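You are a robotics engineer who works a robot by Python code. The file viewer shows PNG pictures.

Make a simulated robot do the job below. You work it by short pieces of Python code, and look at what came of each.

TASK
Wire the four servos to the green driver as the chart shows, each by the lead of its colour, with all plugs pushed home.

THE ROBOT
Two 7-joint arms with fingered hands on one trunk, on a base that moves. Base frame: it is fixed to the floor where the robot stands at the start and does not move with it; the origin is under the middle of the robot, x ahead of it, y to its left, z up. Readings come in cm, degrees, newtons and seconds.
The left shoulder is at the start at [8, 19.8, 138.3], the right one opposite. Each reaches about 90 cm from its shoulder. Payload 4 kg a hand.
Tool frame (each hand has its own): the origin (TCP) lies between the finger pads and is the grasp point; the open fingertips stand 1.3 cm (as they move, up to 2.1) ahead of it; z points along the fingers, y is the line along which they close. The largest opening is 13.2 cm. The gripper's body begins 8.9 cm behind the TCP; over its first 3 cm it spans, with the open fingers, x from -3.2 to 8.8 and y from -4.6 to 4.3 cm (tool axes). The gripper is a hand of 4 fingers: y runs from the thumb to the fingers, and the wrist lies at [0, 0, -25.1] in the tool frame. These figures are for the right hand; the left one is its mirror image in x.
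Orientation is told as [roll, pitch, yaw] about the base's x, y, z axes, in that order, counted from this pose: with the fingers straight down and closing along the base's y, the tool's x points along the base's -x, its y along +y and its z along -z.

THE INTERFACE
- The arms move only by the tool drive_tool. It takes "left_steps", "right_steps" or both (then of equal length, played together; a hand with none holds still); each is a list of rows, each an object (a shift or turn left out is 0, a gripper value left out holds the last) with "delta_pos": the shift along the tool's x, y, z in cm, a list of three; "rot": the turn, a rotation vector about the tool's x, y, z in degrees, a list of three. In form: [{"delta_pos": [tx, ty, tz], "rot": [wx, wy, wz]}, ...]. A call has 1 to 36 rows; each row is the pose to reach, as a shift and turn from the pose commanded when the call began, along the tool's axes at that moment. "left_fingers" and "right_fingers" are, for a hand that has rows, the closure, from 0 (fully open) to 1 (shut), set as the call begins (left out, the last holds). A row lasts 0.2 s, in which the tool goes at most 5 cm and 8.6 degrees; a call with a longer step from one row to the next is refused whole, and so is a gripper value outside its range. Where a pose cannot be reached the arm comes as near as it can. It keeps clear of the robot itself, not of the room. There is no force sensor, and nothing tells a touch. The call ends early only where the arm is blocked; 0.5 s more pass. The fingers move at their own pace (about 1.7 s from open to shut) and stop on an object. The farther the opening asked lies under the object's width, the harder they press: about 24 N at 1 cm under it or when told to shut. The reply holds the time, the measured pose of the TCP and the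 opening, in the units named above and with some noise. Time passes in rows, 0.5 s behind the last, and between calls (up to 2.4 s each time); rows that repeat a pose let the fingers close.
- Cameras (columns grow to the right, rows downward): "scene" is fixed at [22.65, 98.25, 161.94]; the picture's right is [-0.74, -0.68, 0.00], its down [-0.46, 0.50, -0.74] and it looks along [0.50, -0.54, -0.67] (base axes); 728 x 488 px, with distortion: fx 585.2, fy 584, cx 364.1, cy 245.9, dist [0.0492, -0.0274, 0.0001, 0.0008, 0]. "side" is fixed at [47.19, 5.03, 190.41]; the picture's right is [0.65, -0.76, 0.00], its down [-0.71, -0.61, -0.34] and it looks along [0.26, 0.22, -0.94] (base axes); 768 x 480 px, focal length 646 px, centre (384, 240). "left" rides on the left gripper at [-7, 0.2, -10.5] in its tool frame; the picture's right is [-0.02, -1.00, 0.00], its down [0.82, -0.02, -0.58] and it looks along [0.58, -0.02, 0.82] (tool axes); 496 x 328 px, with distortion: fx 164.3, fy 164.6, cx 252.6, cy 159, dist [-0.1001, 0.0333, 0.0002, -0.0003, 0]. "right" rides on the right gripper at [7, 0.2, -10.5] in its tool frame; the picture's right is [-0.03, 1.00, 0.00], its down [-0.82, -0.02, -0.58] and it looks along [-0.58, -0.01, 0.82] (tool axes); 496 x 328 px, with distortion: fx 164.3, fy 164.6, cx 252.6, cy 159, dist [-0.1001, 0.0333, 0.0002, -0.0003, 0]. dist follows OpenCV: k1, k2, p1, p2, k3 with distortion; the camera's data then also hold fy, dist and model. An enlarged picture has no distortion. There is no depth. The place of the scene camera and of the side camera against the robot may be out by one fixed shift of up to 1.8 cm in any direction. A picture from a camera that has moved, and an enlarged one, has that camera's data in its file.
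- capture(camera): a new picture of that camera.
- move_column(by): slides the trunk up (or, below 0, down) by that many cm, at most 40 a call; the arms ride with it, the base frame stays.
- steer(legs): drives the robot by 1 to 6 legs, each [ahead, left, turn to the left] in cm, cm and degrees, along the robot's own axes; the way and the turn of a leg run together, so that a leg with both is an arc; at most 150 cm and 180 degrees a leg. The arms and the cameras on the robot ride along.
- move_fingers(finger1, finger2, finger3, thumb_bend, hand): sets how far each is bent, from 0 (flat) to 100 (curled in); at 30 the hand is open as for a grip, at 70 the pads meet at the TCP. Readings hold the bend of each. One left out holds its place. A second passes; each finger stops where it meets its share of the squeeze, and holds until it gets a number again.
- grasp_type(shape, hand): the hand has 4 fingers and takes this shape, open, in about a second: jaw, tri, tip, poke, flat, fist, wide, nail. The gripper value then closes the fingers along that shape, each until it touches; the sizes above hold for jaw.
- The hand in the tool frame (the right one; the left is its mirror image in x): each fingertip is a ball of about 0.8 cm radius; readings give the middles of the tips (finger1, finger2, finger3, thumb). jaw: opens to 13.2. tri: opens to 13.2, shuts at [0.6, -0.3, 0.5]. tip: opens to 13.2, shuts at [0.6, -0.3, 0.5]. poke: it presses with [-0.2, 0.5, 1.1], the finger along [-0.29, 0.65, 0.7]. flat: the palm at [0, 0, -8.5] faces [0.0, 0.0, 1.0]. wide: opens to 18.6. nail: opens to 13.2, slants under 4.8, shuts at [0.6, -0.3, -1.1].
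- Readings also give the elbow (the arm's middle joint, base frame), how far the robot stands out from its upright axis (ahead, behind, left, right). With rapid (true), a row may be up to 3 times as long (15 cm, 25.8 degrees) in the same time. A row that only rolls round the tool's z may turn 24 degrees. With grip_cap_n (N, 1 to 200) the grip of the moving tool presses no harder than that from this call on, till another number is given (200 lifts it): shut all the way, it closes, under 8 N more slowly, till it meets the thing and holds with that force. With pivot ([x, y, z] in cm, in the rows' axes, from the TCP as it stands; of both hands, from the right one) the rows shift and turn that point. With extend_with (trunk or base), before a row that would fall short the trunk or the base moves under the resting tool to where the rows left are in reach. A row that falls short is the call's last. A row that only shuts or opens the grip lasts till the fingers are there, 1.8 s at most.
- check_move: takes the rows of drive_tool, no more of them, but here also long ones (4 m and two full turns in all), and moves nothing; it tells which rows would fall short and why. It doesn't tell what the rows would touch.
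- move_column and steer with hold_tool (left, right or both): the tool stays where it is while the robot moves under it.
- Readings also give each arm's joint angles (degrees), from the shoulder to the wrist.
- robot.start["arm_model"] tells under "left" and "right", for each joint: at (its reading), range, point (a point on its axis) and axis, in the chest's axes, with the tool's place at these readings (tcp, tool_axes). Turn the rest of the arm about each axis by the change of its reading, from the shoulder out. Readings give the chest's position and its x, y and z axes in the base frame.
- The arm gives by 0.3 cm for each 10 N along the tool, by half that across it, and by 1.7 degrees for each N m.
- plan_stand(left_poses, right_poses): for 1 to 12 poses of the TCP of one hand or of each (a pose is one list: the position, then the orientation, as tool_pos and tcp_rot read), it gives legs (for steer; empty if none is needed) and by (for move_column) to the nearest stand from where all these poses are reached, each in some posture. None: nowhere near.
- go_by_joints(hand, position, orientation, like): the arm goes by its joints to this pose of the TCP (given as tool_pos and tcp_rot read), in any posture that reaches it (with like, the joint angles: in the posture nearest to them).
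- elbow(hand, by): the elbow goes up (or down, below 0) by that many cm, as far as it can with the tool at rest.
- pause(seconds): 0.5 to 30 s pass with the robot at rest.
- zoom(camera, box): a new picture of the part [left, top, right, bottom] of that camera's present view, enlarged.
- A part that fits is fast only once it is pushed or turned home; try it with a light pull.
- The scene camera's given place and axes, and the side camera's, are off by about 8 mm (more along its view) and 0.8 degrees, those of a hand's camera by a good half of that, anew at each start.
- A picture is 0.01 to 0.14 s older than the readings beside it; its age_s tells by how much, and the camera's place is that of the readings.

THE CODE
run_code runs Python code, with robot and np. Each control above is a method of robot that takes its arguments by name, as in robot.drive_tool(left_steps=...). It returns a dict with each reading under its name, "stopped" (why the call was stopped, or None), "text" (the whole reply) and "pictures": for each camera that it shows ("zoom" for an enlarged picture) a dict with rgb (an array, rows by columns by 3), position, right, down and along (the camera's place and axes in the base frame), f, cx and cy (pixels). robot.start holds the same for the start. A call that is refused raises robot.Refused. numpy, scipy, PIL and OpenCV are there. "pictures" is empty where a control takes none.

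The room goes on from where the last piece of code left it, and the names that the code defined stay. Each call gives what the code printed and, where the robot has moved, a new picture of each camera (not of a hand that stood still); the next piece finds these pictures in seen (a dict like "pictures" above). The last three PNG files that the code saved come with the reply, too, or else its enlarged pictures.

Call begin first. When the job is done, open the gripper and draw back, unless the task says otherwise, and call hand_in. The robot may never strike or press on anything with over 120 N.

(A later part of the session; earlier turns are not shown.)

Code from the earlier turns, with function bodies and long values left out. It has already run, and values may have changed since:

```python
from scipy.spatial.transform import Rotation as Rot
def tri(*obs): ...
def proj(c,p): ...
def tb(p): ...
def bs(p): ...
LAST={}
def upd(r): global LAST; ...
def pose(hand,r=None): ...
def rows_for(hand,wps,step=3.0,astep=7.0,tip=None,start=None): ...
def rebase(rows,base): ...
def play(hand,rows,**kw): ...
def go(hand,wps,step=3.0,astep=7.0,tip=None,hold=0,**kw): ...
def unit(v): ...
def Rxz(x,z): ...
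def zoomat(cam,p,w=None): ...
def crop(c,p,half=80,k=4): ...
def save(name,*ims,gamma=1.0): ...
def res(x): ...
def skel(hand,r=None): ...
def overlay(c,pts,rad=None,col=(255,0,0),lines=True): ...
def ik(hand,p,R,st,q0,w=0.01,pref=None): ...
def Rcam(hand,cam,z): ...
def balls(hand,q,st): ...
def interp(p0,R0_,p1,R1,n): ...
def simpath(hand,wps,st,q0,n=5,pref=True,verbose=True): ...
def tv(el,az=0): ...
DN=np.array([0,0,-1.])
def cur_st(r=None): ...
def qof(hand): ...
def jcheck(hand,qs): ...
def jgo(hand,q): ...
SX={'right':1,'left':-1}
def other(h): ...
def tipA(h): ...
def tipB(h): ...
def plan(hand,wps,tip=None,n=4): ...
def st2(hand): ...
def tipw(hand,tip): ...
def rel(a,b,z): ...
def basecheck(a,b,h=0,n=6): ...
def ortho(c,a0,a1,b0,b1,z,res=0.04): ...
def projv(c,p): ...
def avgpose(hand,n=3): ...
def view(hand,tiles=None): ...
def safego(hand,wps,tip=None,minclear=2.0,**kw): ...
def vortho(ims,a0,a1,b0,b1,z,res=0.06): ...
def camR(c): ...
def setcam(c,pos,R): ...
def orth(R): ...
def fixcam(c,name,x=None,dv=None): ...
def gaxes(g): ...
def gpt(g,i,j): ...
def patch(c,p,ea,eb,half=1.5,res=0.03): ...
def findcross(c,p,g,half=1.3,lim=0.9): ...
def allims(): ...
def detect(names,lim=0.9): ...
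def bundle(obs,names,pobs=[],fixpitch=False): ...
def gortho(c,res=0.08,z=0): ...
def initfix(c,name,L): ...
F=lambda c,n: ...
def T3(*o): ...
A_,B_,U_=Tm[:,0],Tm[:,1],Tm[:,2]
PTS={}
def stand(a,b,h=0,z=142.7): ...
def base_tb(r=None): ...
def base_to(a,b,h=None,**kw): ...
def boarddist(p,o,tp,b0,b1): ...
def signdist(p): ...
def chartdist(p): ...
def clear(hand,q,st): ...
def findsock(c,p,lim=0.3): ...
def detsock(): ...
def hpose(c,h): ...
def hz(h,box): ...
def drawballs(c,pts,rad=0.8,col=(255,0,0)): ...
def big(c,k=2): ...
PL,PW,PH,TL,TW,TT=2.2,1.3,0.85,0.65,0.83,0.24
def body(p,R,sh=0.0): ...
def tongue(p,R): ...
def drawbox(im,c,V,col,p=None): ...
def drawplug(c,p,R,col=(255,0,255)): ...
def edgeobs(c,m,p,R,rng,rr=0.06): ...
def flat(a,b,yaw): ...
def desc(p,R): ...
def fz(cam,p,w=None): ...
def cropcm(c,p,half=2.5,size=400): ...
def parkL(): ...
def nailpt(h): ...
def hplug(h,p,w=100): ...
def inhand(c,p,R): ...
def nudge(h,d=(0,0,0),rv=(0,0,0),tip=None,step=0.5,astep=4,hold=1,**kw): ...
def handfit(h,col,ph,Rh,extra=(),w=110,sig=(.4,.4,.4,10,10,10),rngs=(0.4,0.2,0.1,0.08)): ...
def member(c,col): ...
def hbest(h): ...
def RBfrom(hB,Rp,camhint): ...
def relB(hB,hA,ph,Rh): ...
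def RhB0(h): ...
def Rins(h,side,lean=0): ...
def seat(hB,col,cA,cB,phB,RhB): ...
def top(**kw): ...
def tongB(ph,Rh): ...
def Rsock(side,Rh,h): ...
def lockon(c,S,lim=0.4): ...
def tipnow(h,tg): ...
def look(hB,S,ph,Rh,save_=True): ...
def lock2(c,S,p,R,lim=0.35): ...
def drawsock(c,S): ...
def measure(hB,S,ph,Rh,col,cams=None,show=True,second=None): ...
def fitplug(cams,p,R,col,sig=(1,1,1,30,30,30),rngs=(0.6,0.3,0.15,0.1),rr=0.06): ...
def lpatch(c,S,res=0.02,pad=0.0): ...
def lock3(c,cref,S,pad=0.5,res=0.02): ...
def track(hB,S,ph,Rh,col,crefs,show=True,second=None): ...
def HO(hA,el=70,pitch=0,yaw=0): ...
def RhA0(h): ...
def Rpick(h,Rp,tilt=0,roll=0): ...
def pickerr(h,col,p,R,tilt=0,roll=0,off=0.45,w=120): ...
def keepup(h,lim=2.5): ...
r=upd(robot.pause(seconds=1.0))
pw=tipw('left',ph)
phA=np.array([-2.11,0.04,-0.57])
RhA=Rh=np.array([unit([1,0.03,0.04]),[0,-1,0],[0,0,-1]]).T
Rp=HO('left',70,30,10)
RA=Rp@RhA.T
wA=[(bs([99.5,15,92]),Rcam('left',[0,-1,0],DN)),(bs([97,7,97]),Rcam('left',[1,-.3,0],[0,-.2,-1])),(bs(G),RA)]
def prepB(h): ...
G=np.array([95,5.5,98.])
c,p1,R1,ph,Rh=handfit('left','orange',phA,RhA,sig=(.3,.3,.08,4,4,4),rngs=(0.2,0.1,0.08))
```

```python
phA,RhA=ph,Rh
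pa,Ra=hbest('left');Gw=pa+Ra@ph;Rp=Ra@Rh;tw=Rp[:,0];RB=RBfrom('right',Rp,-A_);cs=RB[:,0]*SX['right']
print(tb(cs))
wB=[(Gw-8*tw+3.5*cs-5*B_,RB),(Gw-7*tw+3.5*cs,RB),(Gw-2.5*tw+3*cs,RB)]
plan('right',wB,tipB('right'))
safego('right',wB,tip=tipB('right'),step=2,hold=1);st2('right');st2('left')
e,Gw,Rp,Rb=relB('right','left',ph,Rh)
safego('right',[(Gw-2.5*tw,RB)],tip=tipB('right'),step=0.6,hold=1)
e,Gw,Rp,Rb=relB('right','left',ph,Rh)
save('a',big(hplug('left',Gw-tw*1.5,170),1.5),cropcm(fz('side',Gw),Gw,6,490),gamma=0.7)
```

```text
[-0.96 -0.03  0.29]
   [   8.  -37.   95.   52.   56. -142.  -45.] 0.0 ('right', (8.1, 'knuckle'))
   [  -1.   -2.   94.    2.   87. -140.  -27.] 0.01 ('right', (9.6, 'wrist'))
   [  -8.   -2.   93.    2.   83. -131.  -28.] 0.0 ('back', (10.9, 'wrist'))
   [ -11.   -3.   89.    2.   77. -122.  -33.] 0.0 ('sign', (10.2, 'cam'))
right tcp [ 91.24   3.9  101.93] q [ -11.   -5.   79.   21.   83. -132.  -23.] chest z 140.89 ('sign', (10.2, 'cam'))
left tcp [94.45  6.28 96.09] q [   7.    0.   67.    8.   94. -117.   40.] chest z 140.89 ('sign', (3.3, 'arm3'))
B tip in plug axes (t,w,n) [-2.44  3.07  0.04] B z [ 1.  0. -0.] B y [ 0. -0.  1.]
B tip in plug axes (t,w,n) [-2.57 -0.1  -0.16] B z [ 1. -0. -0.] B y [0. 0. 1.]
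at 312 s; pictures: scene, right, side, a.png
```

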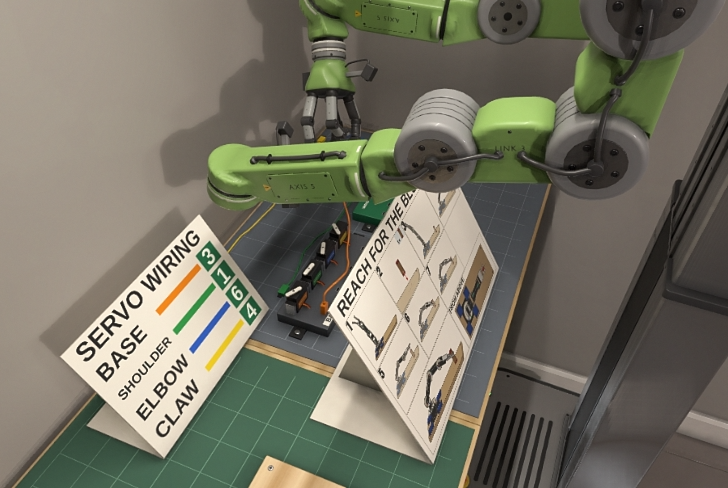

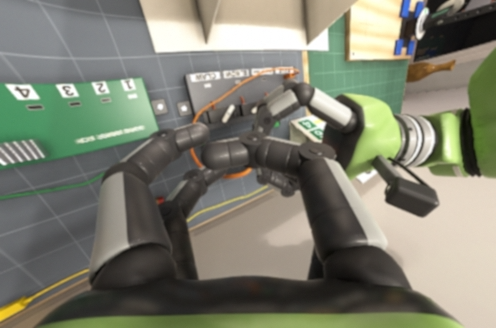

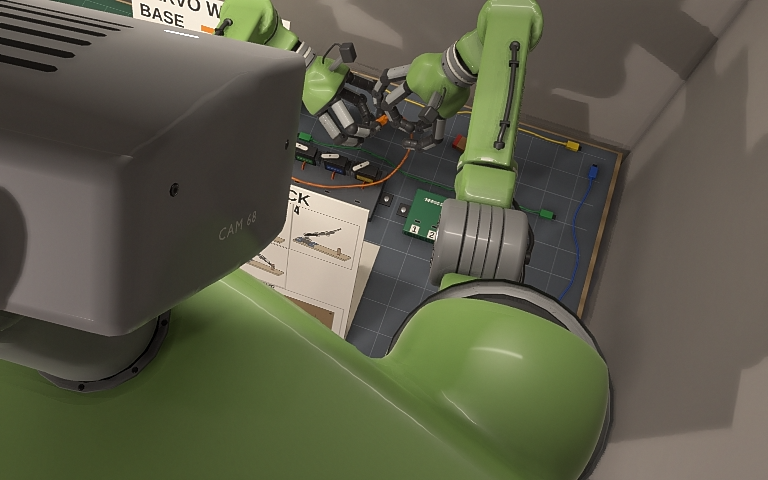

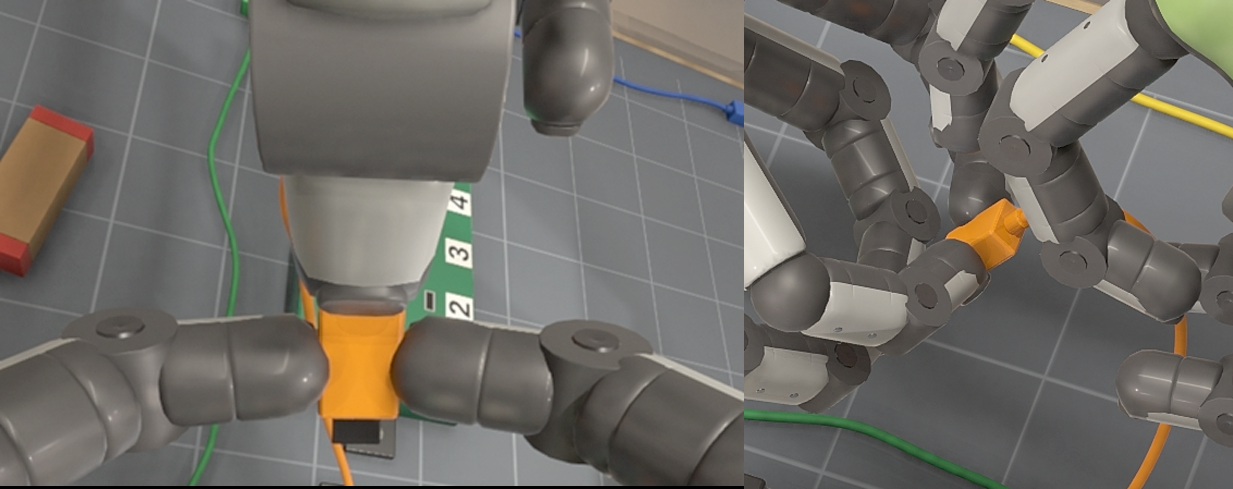

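```python
def takeover(hB,hA,ph,Rh,aim=(-0.6,0,0.03)):
    aim=np.array(aim)
    e,Gw,Rp,Rb=relB(hB,hA,ph,Rh)
    nudge(hB,Rp@(aim-e),step=0.5,hold=2)
    e,Gw,Rp,Rb=relB(hB,hA,ph,Rh)
    if np.abs(e-aim).max()>0.13:
        nudge(hB,Rp@(aim-e)*0.6,step=0.5,hold=2);e,Gw,Rp,Rb=relB(hB,hA,ph,Rh)
    upd(robot.move_fingers(finger2=64,finger3=64,hand=hB));print(LAST[hB+'_fingertips'])
    return Gw,Rp
Gw,Rp=takeover('right','left',ph,Rh)
save('a',big(hplug('left',Gw-tw*0.5,130),1.5),cropcm(fz('side',Gw),Gw,4,490),big(hplug('right',Gw,130),1.5),gamma=0.7)
```

```text
B tip in plug axes (t,w,n) [-2.57 -0.1  -0.16] B z [ 1. -0. -0.] B y [0. 0. 1.]
B tip in plug axes (t,w,n) [-0.59  0.02  0.1 ] B z [ 1. -0. -0.] B y [0. 0. 1.]
[[1.82, -1.96, -2.98], [-1.83, 1.81, 0.52], [-1.74, -1.81, 0.53], [1.82, -3.85, -0.05]]
at 318 s; pictures: scene, right, side, a.png
```

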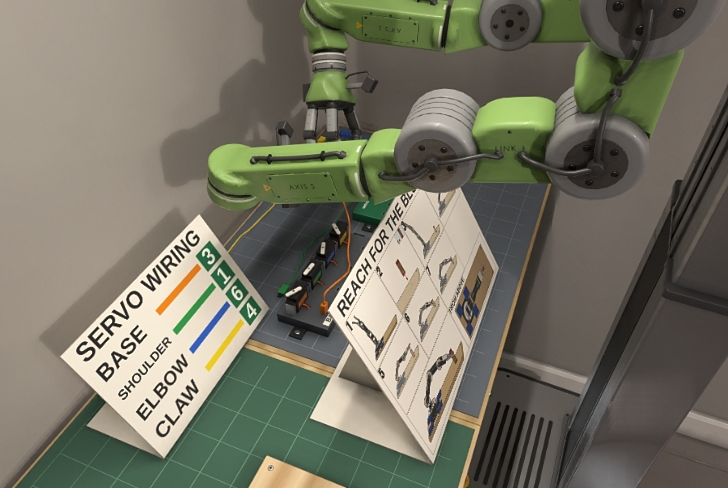

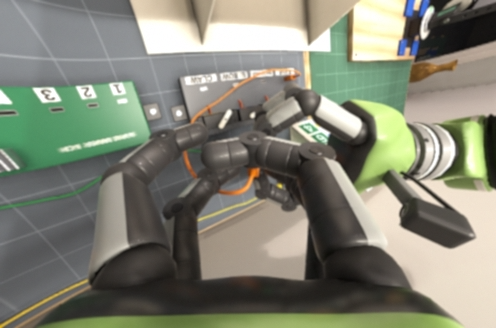

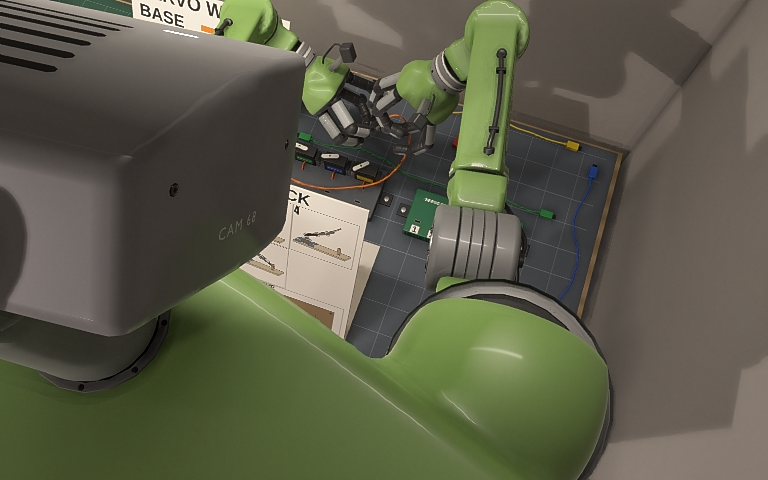

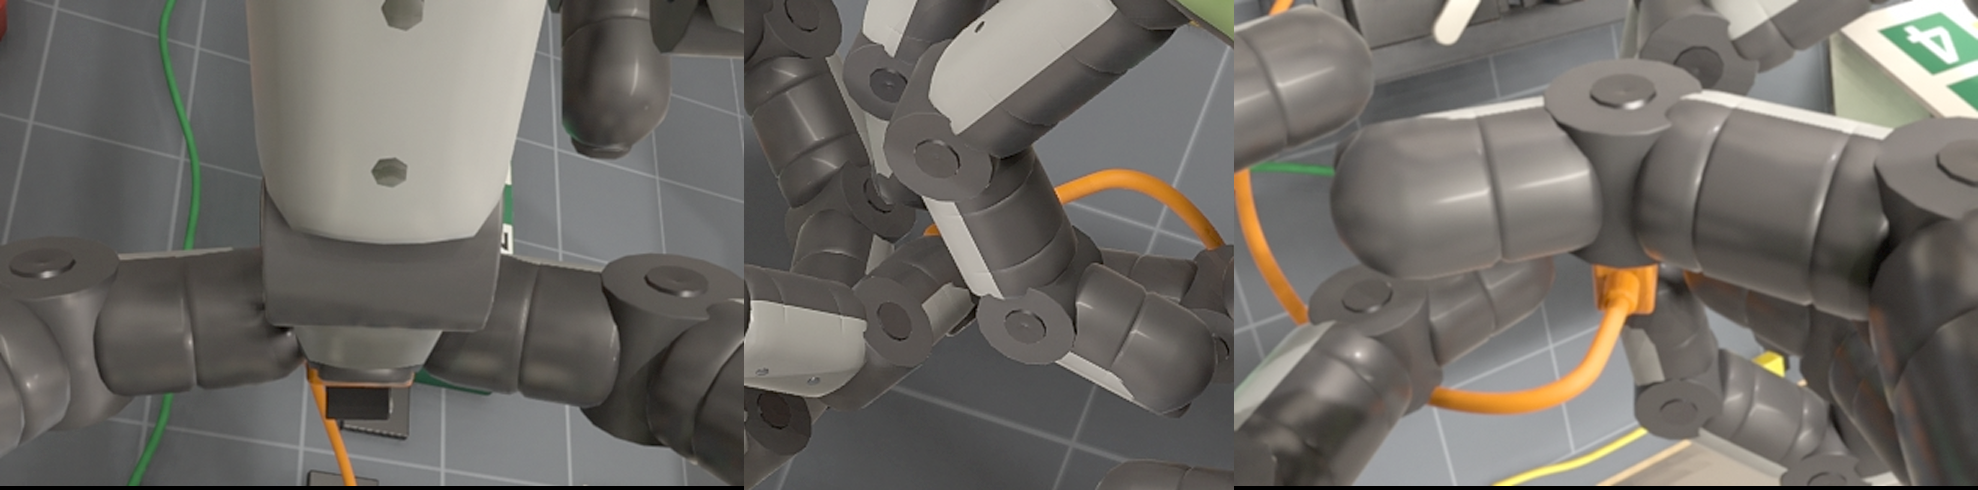

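```python
def grabrelease(hB,hA,tw,lift=4.0):
    upd(robot.move_fingers(finger2=73,finger3=73,hand=hB));upd(robot.pause(seconds=0.7));f=LAST[hB+'_fingertips'];print(f,LAST[hA+'_fingertips'])
    gap=f[1][1]-f[2][1]
    if not 1.8<gap<2.45: raise RuntimeError('odd gap %.2f'%gap)
    upd(robot.drive_tool(**{hA+'_steps':[{}],hA+'_fingers':0.72}));upd(robot.pause(seconds=0.7));print(LAST[hA+'_fingertips'])
    nudge(hB,-tw*lift,step=1.0)
    upd(robot.move_fingers(finger1=58,thumb_bend=55,hand=hB));upd(robot.pause(seconds=0.6))
    upd(robot.move_fingers(finger1=58,thumb_bend=58,hand=hB));print(LAST[hB+'_fingertips'])
def seatnow(hB,col):
    ph=tipB(hB)+[0,0.03,0.6];Rh=RhB0(hB);pw=tipw(hB,ph+[0,0,0.5])
    cA=hplug(other(hB),pw,90);cB=hplug(hB,pw,90)
    ph,Rh,i1,i2=seat(hB,col,cA,cB,ph,Rh);save('a',i1,i2,gamma=0.7);return ph,Rh
grabrelease('right','left',tw,3.7)
phB,RhB=seatnow('right','orange')
```

```text
[[1.82, -1.96, -2.98], [-1.77, 1.09, 0.45], [-1.85, -1.03, 0.48], [1.85, -3.92, 0.11]] [[-1.87, 1.33, -1.13], [1.76, 0.58, -1.22], [1.77, -0.75, -1.24], [-1.79, -1.25, -1.08]]
[[-1.77, 2.76, -1.13], [1.81, 2.59, -1.18], [1.74, -2.59, -1.1], [-1.84, -2.58, -1.11]]
[[1.84, 2.61, 0.28], [-1.77, 1.09, 0.45], [-1.85, -1.03, 0.48], [1.71, -2.9, 0.57]]
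from A [-1.81  0.01  1.02] [-0.04  0.03  0.87] [(23, 0.004)] | from B [-1.62  0.17  1.04] [-0.07 -2.25  0.87] [(30, 0.022)]
at 327 s; pictures: scene, right, left, side, a.png
```

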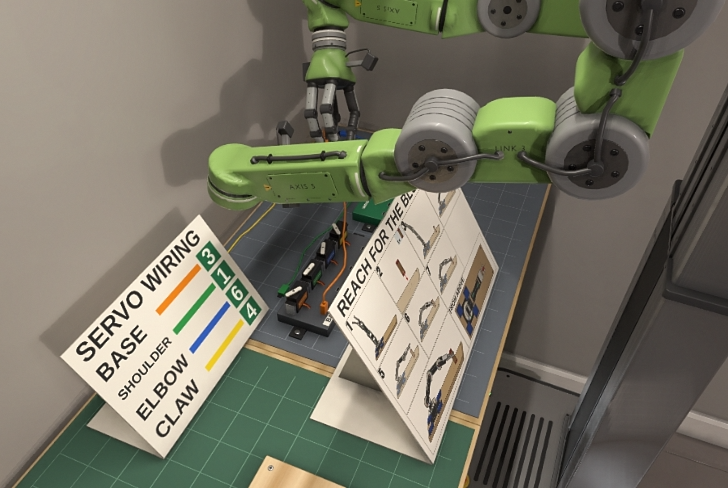

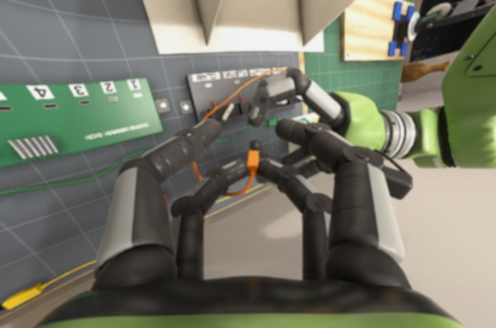

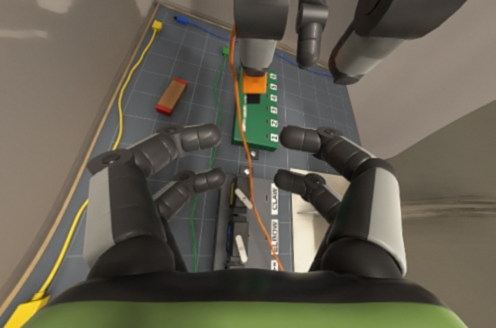

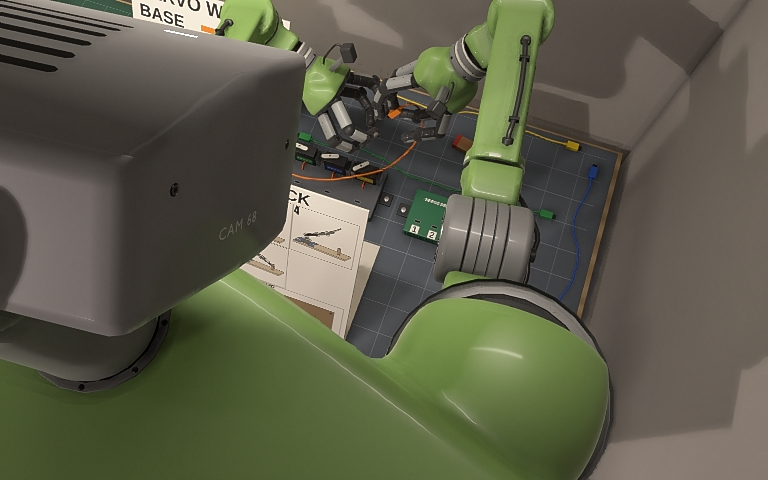

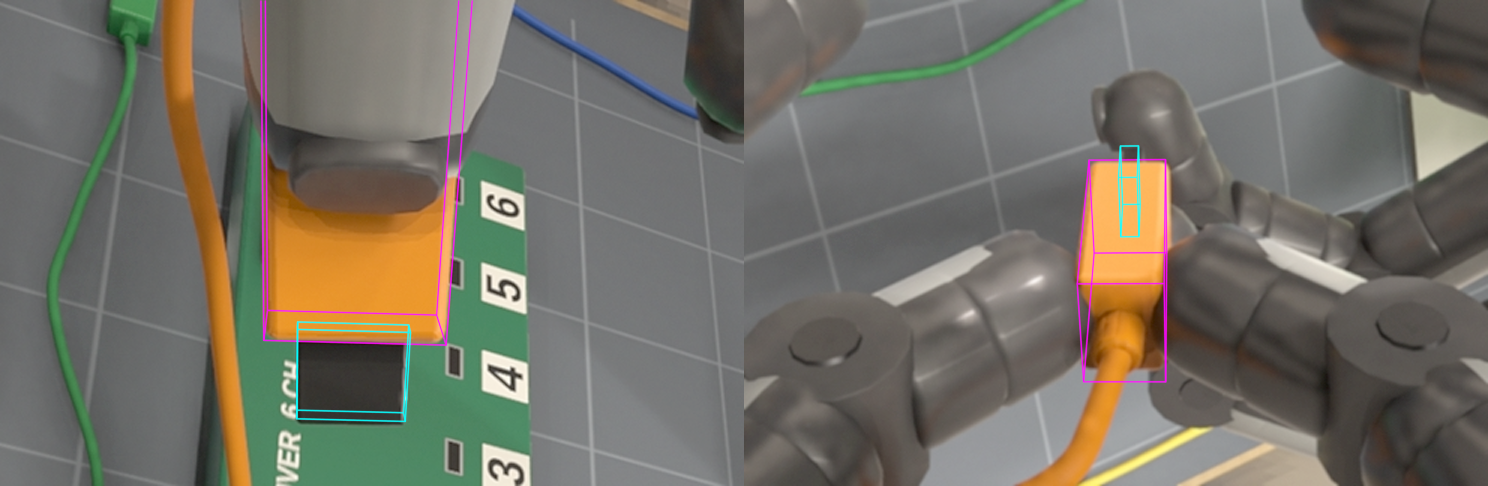

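```python
phB=np.array([-1.73,0.15,1.2]);RhB=RhB0('right')@Rot.from_rotvec([0,-1.5,0.9],degrees=True).as_matrix()
pa,Ra=pose('left')
safego('left',[(pa-6*Ra[:,2]+[0,0,1],None)],step=2);st2('left')
RI=Rsock(-1,RhB,'right');tg=tongB(phB,RhB);S=PTS['d3']
safego('right',[(bs([92,0,97]),Rcam('right',[-1,-.6,0],DN)),(bs([88,-1,94]),RI)],tip=tg,step=2,astep=6,hold=1);st2('right')
save('a',big(hplug('left',bs([88,0,92]),220),1.5),fz('side',bs([88,5,88]),260),gamma=0.8)
```

```text
left tcp [ 95.31  11.16 100.31] q [  13.    2.   73.    3.   99. -128.   45.] chest z 140.89 ('sign', (6.5, 'arm3'))
right tcp [88.27 -2.88 96.85] q [ -22.  -22.   66.   64.   51. -136. -108.] chest z 140.86 ('sign', (6.6, 'palm'))
at 333 s; pictures: scene, right, left, side, a.png
```

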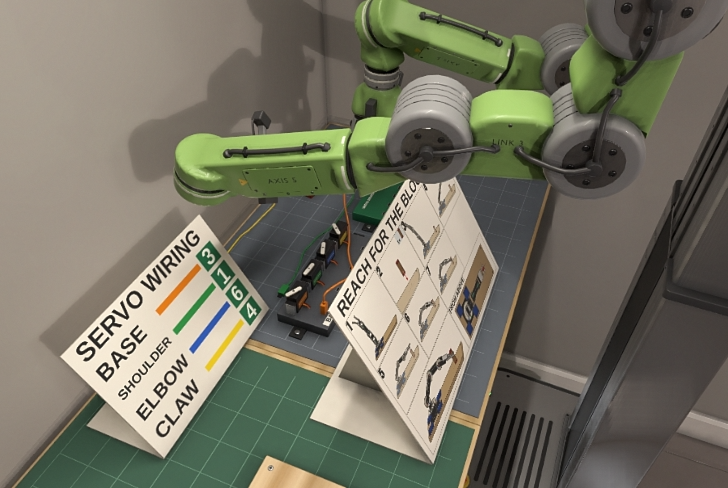

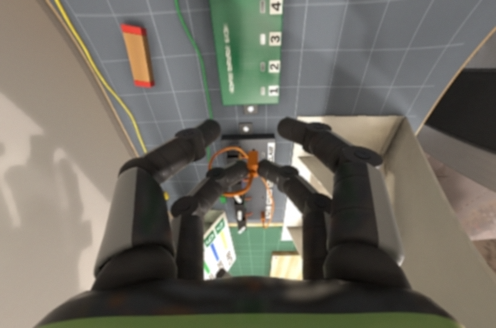

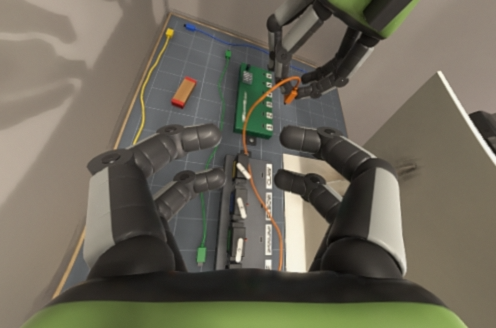

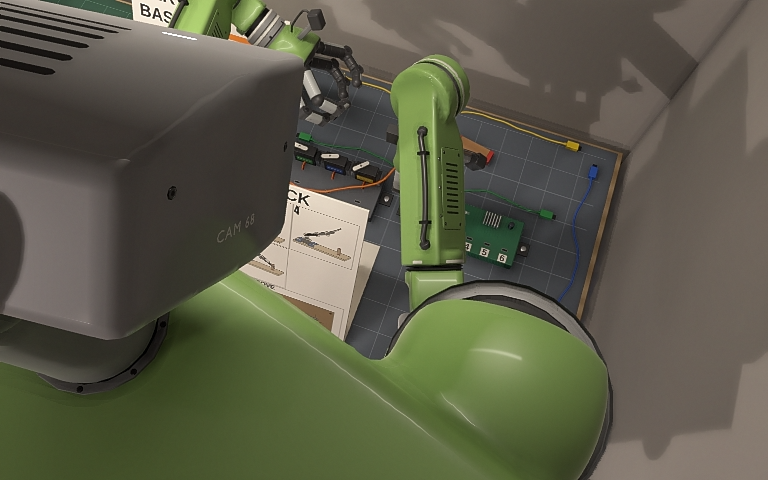

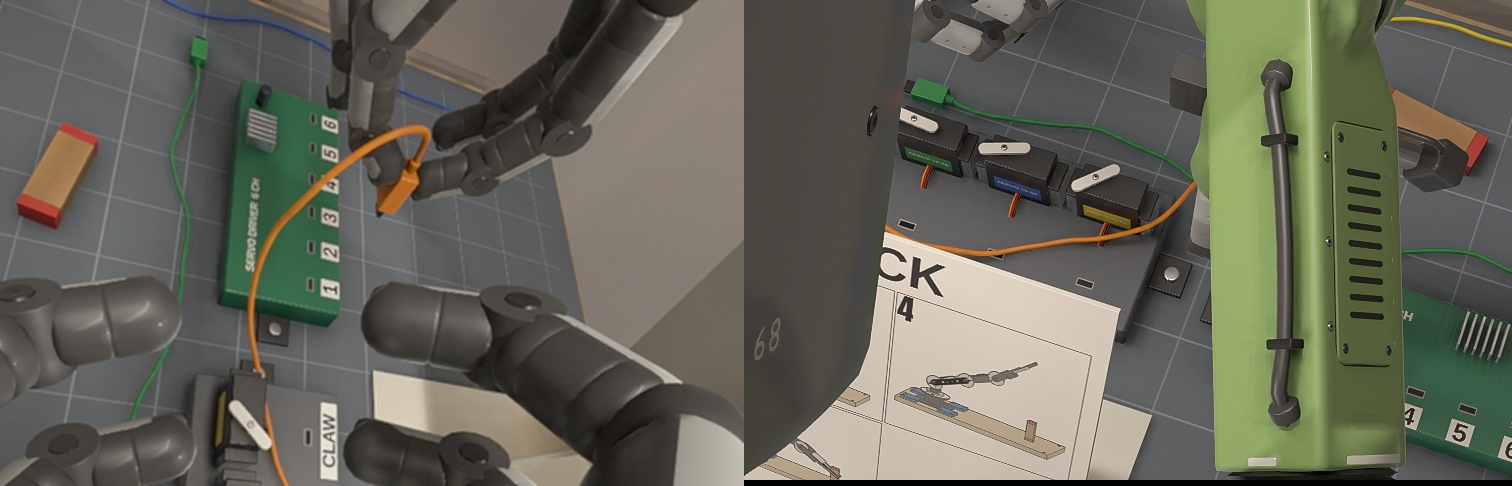

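```python
safego('right',[(S+[0,0,7]+2*B_,RI),(S+[0,0,2.5],RI)],tip=tg,step=1.5,hold=1);st2('right')
safego('left',[(bs([91,2.5,93]),Rcam('left',[0.25,0,1],[-0.2,-1,-0.75]))],step=1.5,minclear=1.5);keepup('left',3);st2('left')
pt,R=tipnow('right',tg);print(tb(pt-S))
nudge('right',S+[0,0,1.0]-pt,Rot.from_matrix(RI@R.T).as_rotvec(degrees=True),tg,step=0.5,hold=2);st2('right')
off,cams,Rw=measure('right',S,phB,RhB,'orange')
```

```text
right tcp [ 86.88 -12.14  88.09] q [  -9.  -24.   51.   72.   41. -120. -132.] chest z 140.86 ('sign', (10.9, 'arm4'))
elbow (2.9, 'arm4')
left tcp [91.38  2.47 93.1 ] q [   1.   -7.   72.    6.   86. -106.   29.] chest z 141.83 ('sign', (2.9, 'arm4'))
[-0.05 -0.13  2.75]
right tcp [ 86.99 -11.98  86.34] q [  -9.  -21.   45.   72.   39. -114. -135.] chest z 141.83 ('sign', (10.5, 'arm4'))
B (37, 49.6, [-0.07, 0.09, 0.05]) [(31, 0.009)] A (36, 52.6, [-0.05, -0.22, 0.18]) [(26, 0.013)]
  offset [0.05 0.25 0.84] gap [0.0, 0.0] | B alone [0.05 0.12 1.03] reading [0.09 0.06 1.08] t [ 0.    0.01 -1.  ] w [-0.   -1.   -0.01] seat [-1.74  0.14  1.2 ]
at 340 s; pictures: scene, right, left, side, a.png
```

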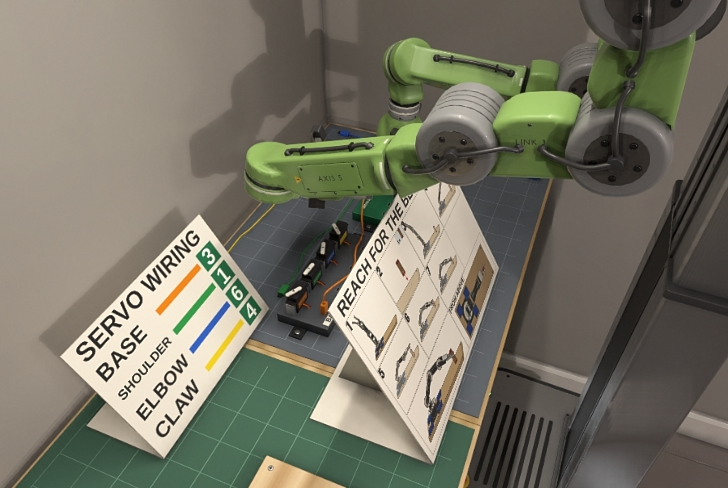

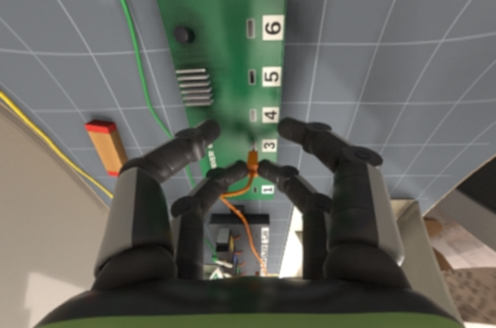

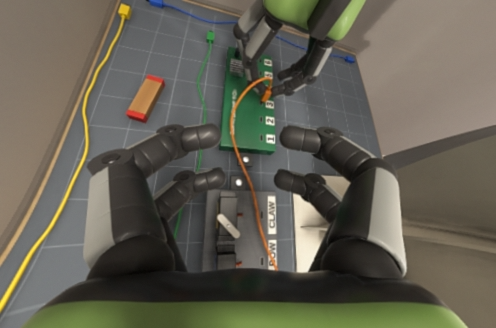

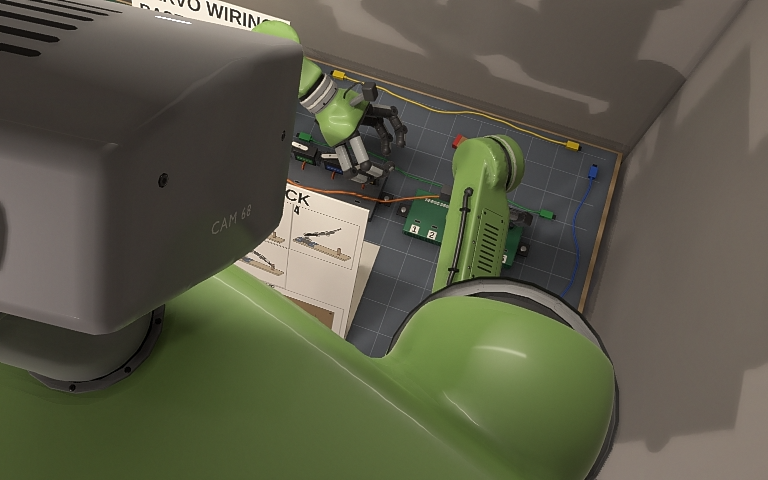

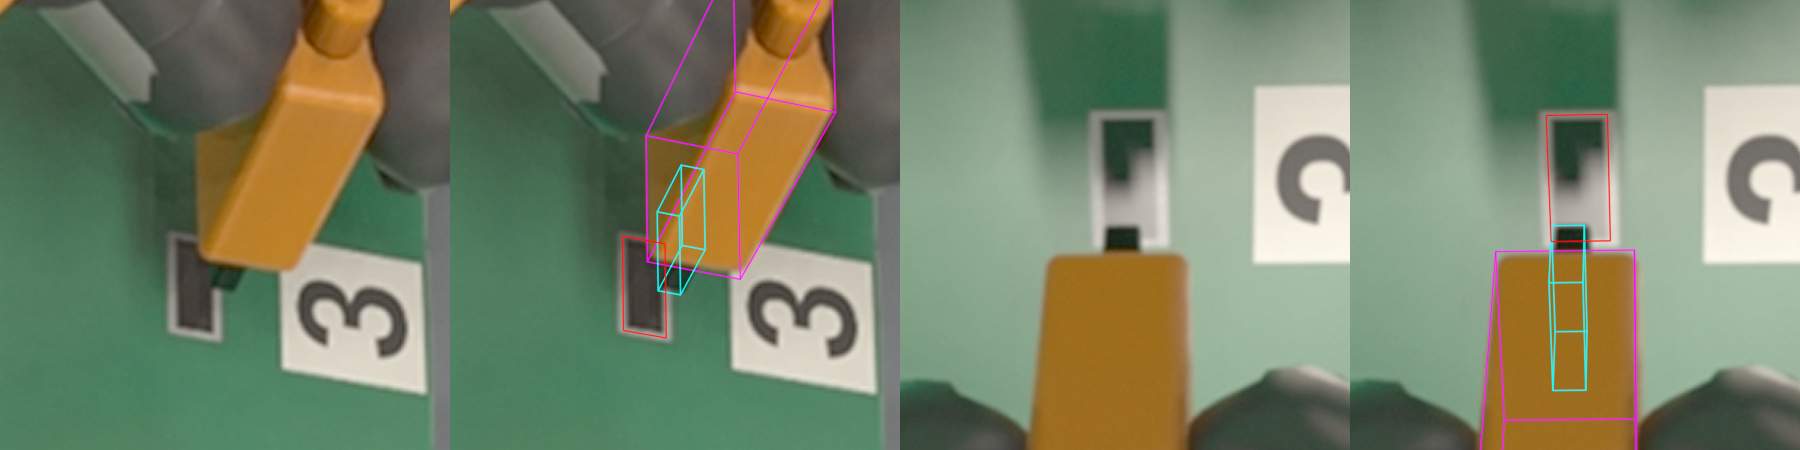

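```python
cams0=cams
nudge('right',np.array([0,0,0.35])-off,step=0.2,hold=2)
off,cams,Rw=measure('right',S,phB,RhB,'orange')
if np.abs(off[:2]).max()>0.05:
    nudge('right',(np.array([0,0,0.3])-off)*0.8,step=0.2,hold=2)
    off,cams,Rw=measure('right',S,phB,RhB,'orange')
st2('left')
```

```text
B (11, 53.3, [0.04, -0.08, -0.05]) [(30, 0.01)] A (30, 73.7, [-0.05, -0.21, 0.17]) [(26, 0.017)]
  offset [-0.01 -0.1   0.28] gap [0.0, 0.0] | B alone [-0.01 -0.19  0.42] reading [-0.13 -0.24  0.36] t [ 0.    0.01 -1.  ] w [-0.01 -1.   -0.01] seat [-1.73  0.14  1.2 ]
B (18, 60.8, [-0.07, -0.01, -0.01]) [(30, 0.009)] A (31, 61.3, [-0.04, -0.22, 0.18]) [(26, 0.014)]
  offset [-0.08  0.06  0.33] gap [0.0, 0.0] | B alone [-0.09 -0.05  0.49] reading [-0.09 -0.08  0.48] t [ 0.  0. -1.] w [-0. -1. -0.] seat [-1.74  0.14  1.2 ]
left tcp [91.36  2.48 93.13] q [   1.   -7.   72.    6.   86. -106.   29.] chest z 141.83 ('sign', (2.9, 'arm4'))
at 342 s; pictures: scene, right, side, a.png
```

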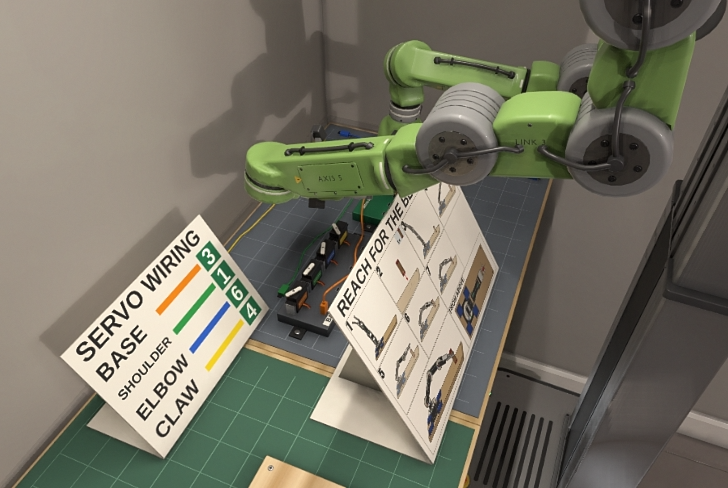

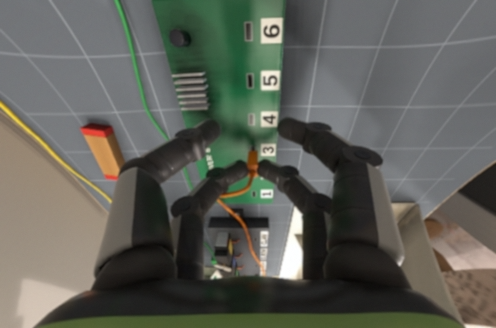

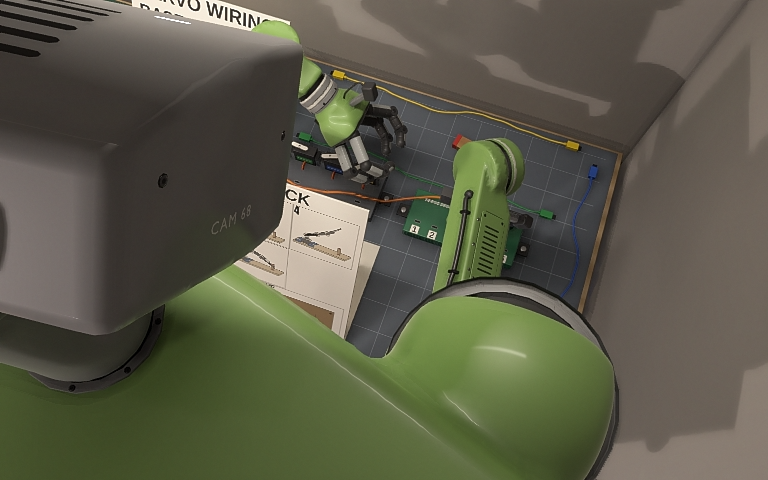

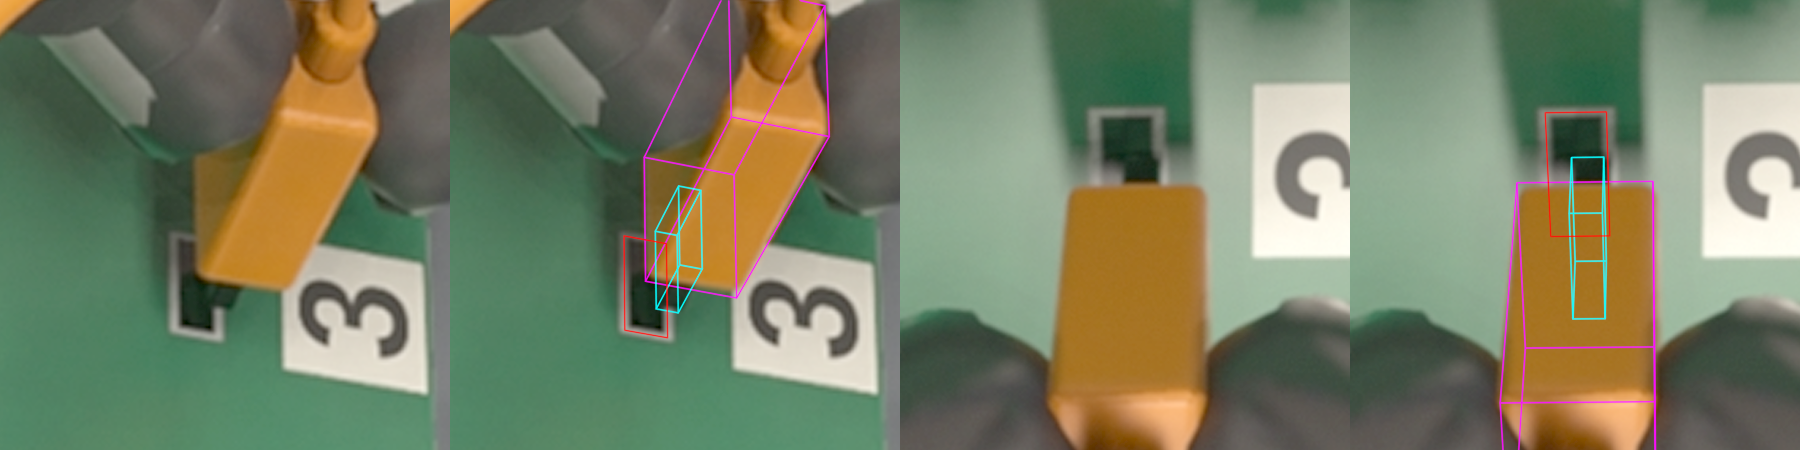

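```python
def servo(hB,S,ph,Rh,col,off,h=0.22,tol=0.04,n=7,bias=(0,0,0),**kw):
    for i in range(n):
        nudge(hB,(np.array([0,0,h])-off)*np.array([0.7,0.7,0.8]),step=0.2,hold=2)
        off,cams,Rw=measure(hB,S,ph,Rh,col,show=False,**kw);off=off+bs(bias)
        if np.abs(tb(off)[:2]).max()<tol and off[2]<h+0.15: return off,cams,True
    return off,cams,False
off,cams,ok=servo('right',S,phB,RhB,'orange',off,bias=(-0.015,0,0))
if ok:
    nudge('right',np.array([0,0,-0.25])-off*[0.5,0.5,1],step=0.15,hold=2)
    o=track('right',S,phB,RhB,'orange',cams)
```

```text
B (17, 55.6, [-0.04, -0.02, -0.01]) [(31, 0.009)] A (28, 67.8, [-0.05, -0.22, 0.18]) [(26, 0.016)]
  offset [0.02 0.05 0.26] gap [0.0, 0.0] | B alone [ 0.02 -0.07  0.44] reading [-0.01 -0.12  0.42] t [ 0.  0. -1.] w [-0. -1. -0.] seat [-1.73  0.13  1.2 ]
B (11, 62.4, [-0.06, -0.09, -0.06]) [(31, 0.007)] A (20, 70.9, [-0.05, -0.21, 0.18]) [(26, 0.011)]
  offset [0.02 0.01 0.2 ] gap [0.0, 0.0] | B alone [ 0.02 -0.04  0.28] reading [ 0.03 -0.11  0.25] t [ 0.  0. -1.] w [-0. -1. -0.] seat [-1.73  0.14  1.2 ]
A (0.045, [-0.06, -0.21, 0.18]) [(25, 0.011)] B (0.038, [-0.06, -0.05, -0.04]) [(30, 0.02)]
  tongue [ 0.05  0.02 -0.11] [0.01, 0.01] t [-0.02  0.01 -1.  ] [-0.03  0.01 -1.  ] | reading [ 0.07 -0.05 -0.04] seat [-1.73  0.15  1.21] tips [[-1.83, 0.92, 0.39], [-1.85, -1.03, 0.48]]
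at 344 s; pictures: scene, right, side, a.png
```

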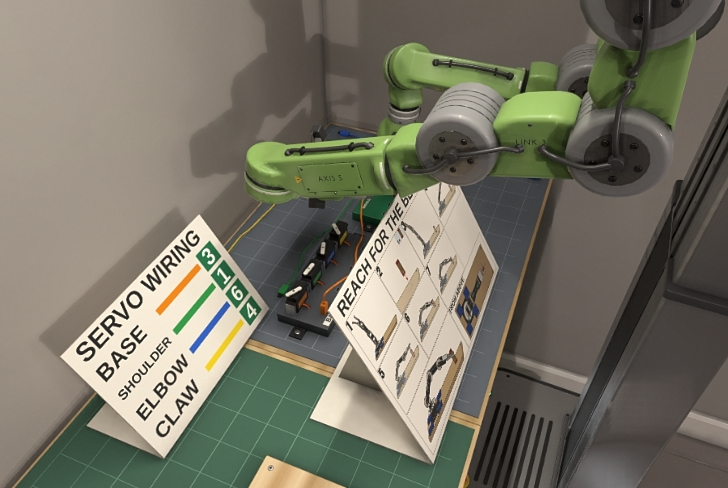

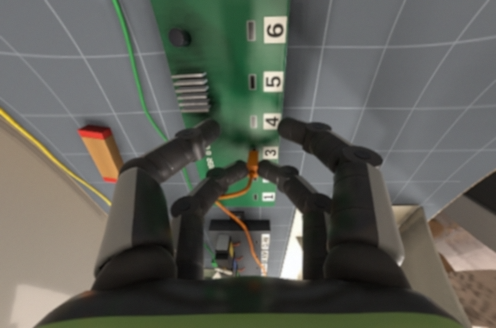

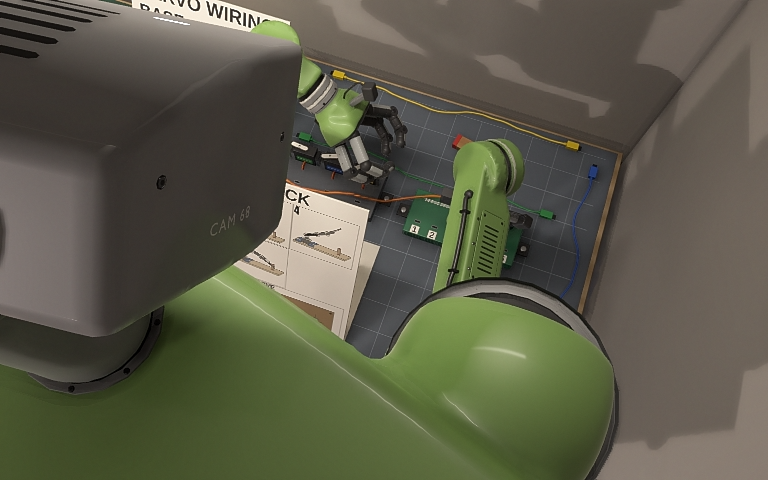

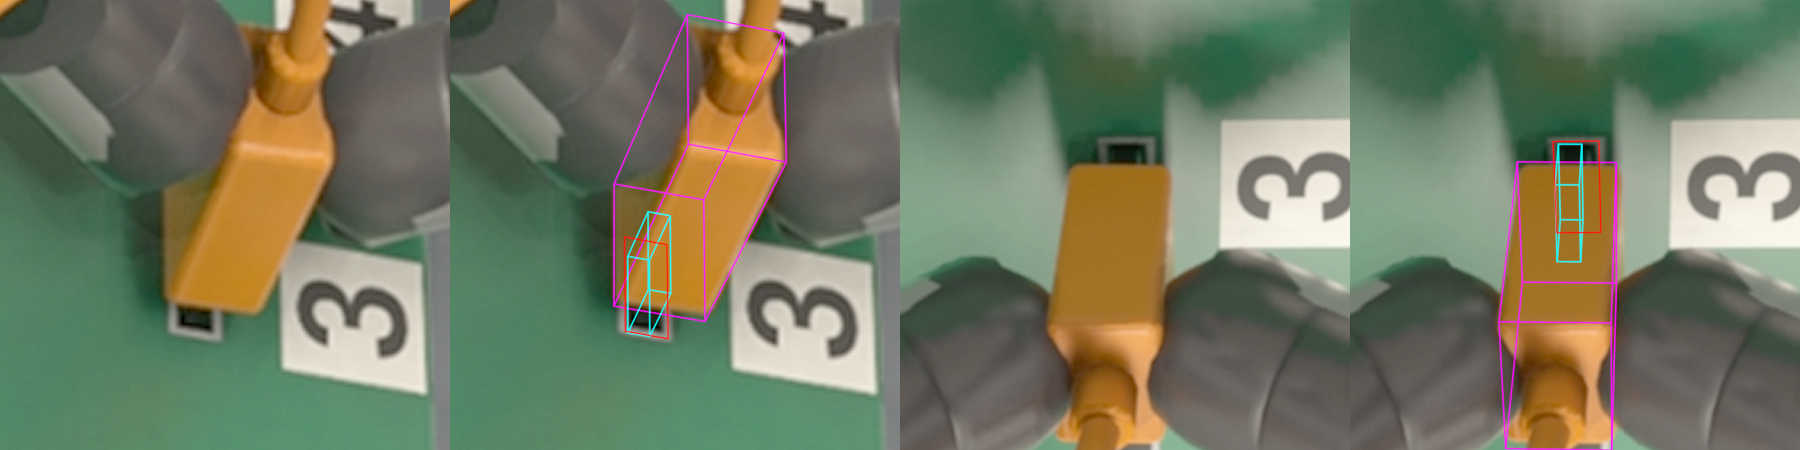

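```python
def track(hB,S,ph,Rh,col,crefs,show=True,second=None):
    cB=hplug(hB,S+[0,0,1.0],83);cA=fz(second,S+[0,0,1.0]) if second else hplug(other(hB),S+[0,0,1.0],83)
    cA,iA=lock3(cA,crefs[0],S);cB,iB=lock3(cB,crefs[1],S);hp,HR=cB['hp']
    pB_,RB_,fB=fitplug([cB],hp+HR@ph,HR@Rh,col,sig=(.15,.05,.15,1,3,0.5),rngs=(0.25,0.15,0.08))
    pA_,RA_,fA=fitplug([cA],pB_,RB_,col,sig=(.3,.05,.2,0.5,2,0.5),rngs=(0.35,0.15,0.08))
    tB=pB_+RB_[:,0]*(PL/2+TL);tA=pA_+RA_[:,0]*(PL/2+TL)
    q,e=tri((cB,*proj(cB,tB)),(cA,*proj(cA,tA)));p2,R2=pose(hB);sp,sR=inhand(cB,pB_,RB_)
    tt=unit(RB_[:,0]+RA_[:,0])
    print('  tongue',tb(q-S),e[0],'t',tb(tt),'| reading',tb(p2+R2@tongB(ph,Rh)-S),'seat',sp,'locks',iA[0],iB[0],fA,fB,'sign',clear(hB,qof(hB),cur_st())['sign'][0])
    if show:
        a,b=cropcm(cA,S+[0,0,0.9],2.0,450),cropcm(cB,S+[0,0,0.6],2.0,450)
        save('a',a,drawsock(drawplug(a,pA_,RA_),S),b,drawsock(drawplug(b,pB_,RB_),S),gamma=0.6)
    return q-S,tt,sp
def pushhome(hB,S,ph,Rh,col,cams,maxpush=1.35,**kw):
    o,tt,sp=track(hB,S,ph,Rh,col,cams,show=False,**kw);tot=0;z0=o[2]
    while tot<maxpush:
        lat=np.clip(-(tb(o)[0]*0.5-tb(tt)[0]*2.3)*0.8,-0.12,0.12);home=o[2]<-0.6;dz=0.18 if home else 0.3
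        keepup(hB,1.2)
        nudge(hB,bs([lat,0,-dz]),step=0.1,hold=2);tot+=dz
        o,tt,sp=track(hB,S,ph,Rh,col,cams,**kw)
        if home: break
        if tot>0.55 and o[2]>-0.12: print('not going in');break
    return o,tot-(z0-o[2])
o,pre=pushhome('right',S,phB,RhB,'orange',cams);print('preload',pre)
```

```text
tongue [ 0.05  0.02 -0.11] 0.01 t [-0.02  0.01 -1.  ] | reading [ 0.07 -0.05 -0.04] seat [-1.73  0.15  1.21] locks 0.046 0.037 [(25, 0.015)] [(30, 0.02)] sign 10.5
  tongue [ 0.03 -0.01 -0.25] 0.01 t [ 0.    0.01 -1.  ] | reading [ 0.05 -0.2  -0.2 ] seat [-1.74  0.13  1.14] locks 0.059 0.065 [(26, 0.015)] [(31, 0.008)] sign 10.6
  tongue [ 0.01  0.01 -0.37] 0.01 t [-0.02  0.01 -1.  ] | reading [ 0.14 -0.21 -0.4 ] seat [-1.75  0.14  1.13] locks 0.083 0.079 [(26, 0.013)] [(31, 0.013)] sign 10.6
  tongue [ 0.01  0.02 -0.68] 0.02 t [-0.01  0.01 -1.  ] | reading [ 0.03 -0.1  -0.55] seat [-1.75  0.15  1.12] locks 0.11 0.117 [(26, 0.014)] [(31, 0.01)] sign 10.5
  tongue [ 0.01  0.03 -0.68] 0.01 t [ 0.    0.01 -1.  ] | reading [-0.   -0.08 -0.79] seat [-1.75  0.13  1.11] locks 0.128 0.125 [(26, 0.013)] [(32, 0.011)] sign 10.6
preload 0.5150951303491824
at 349 s; pictures: scene, right, side, a.png
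```

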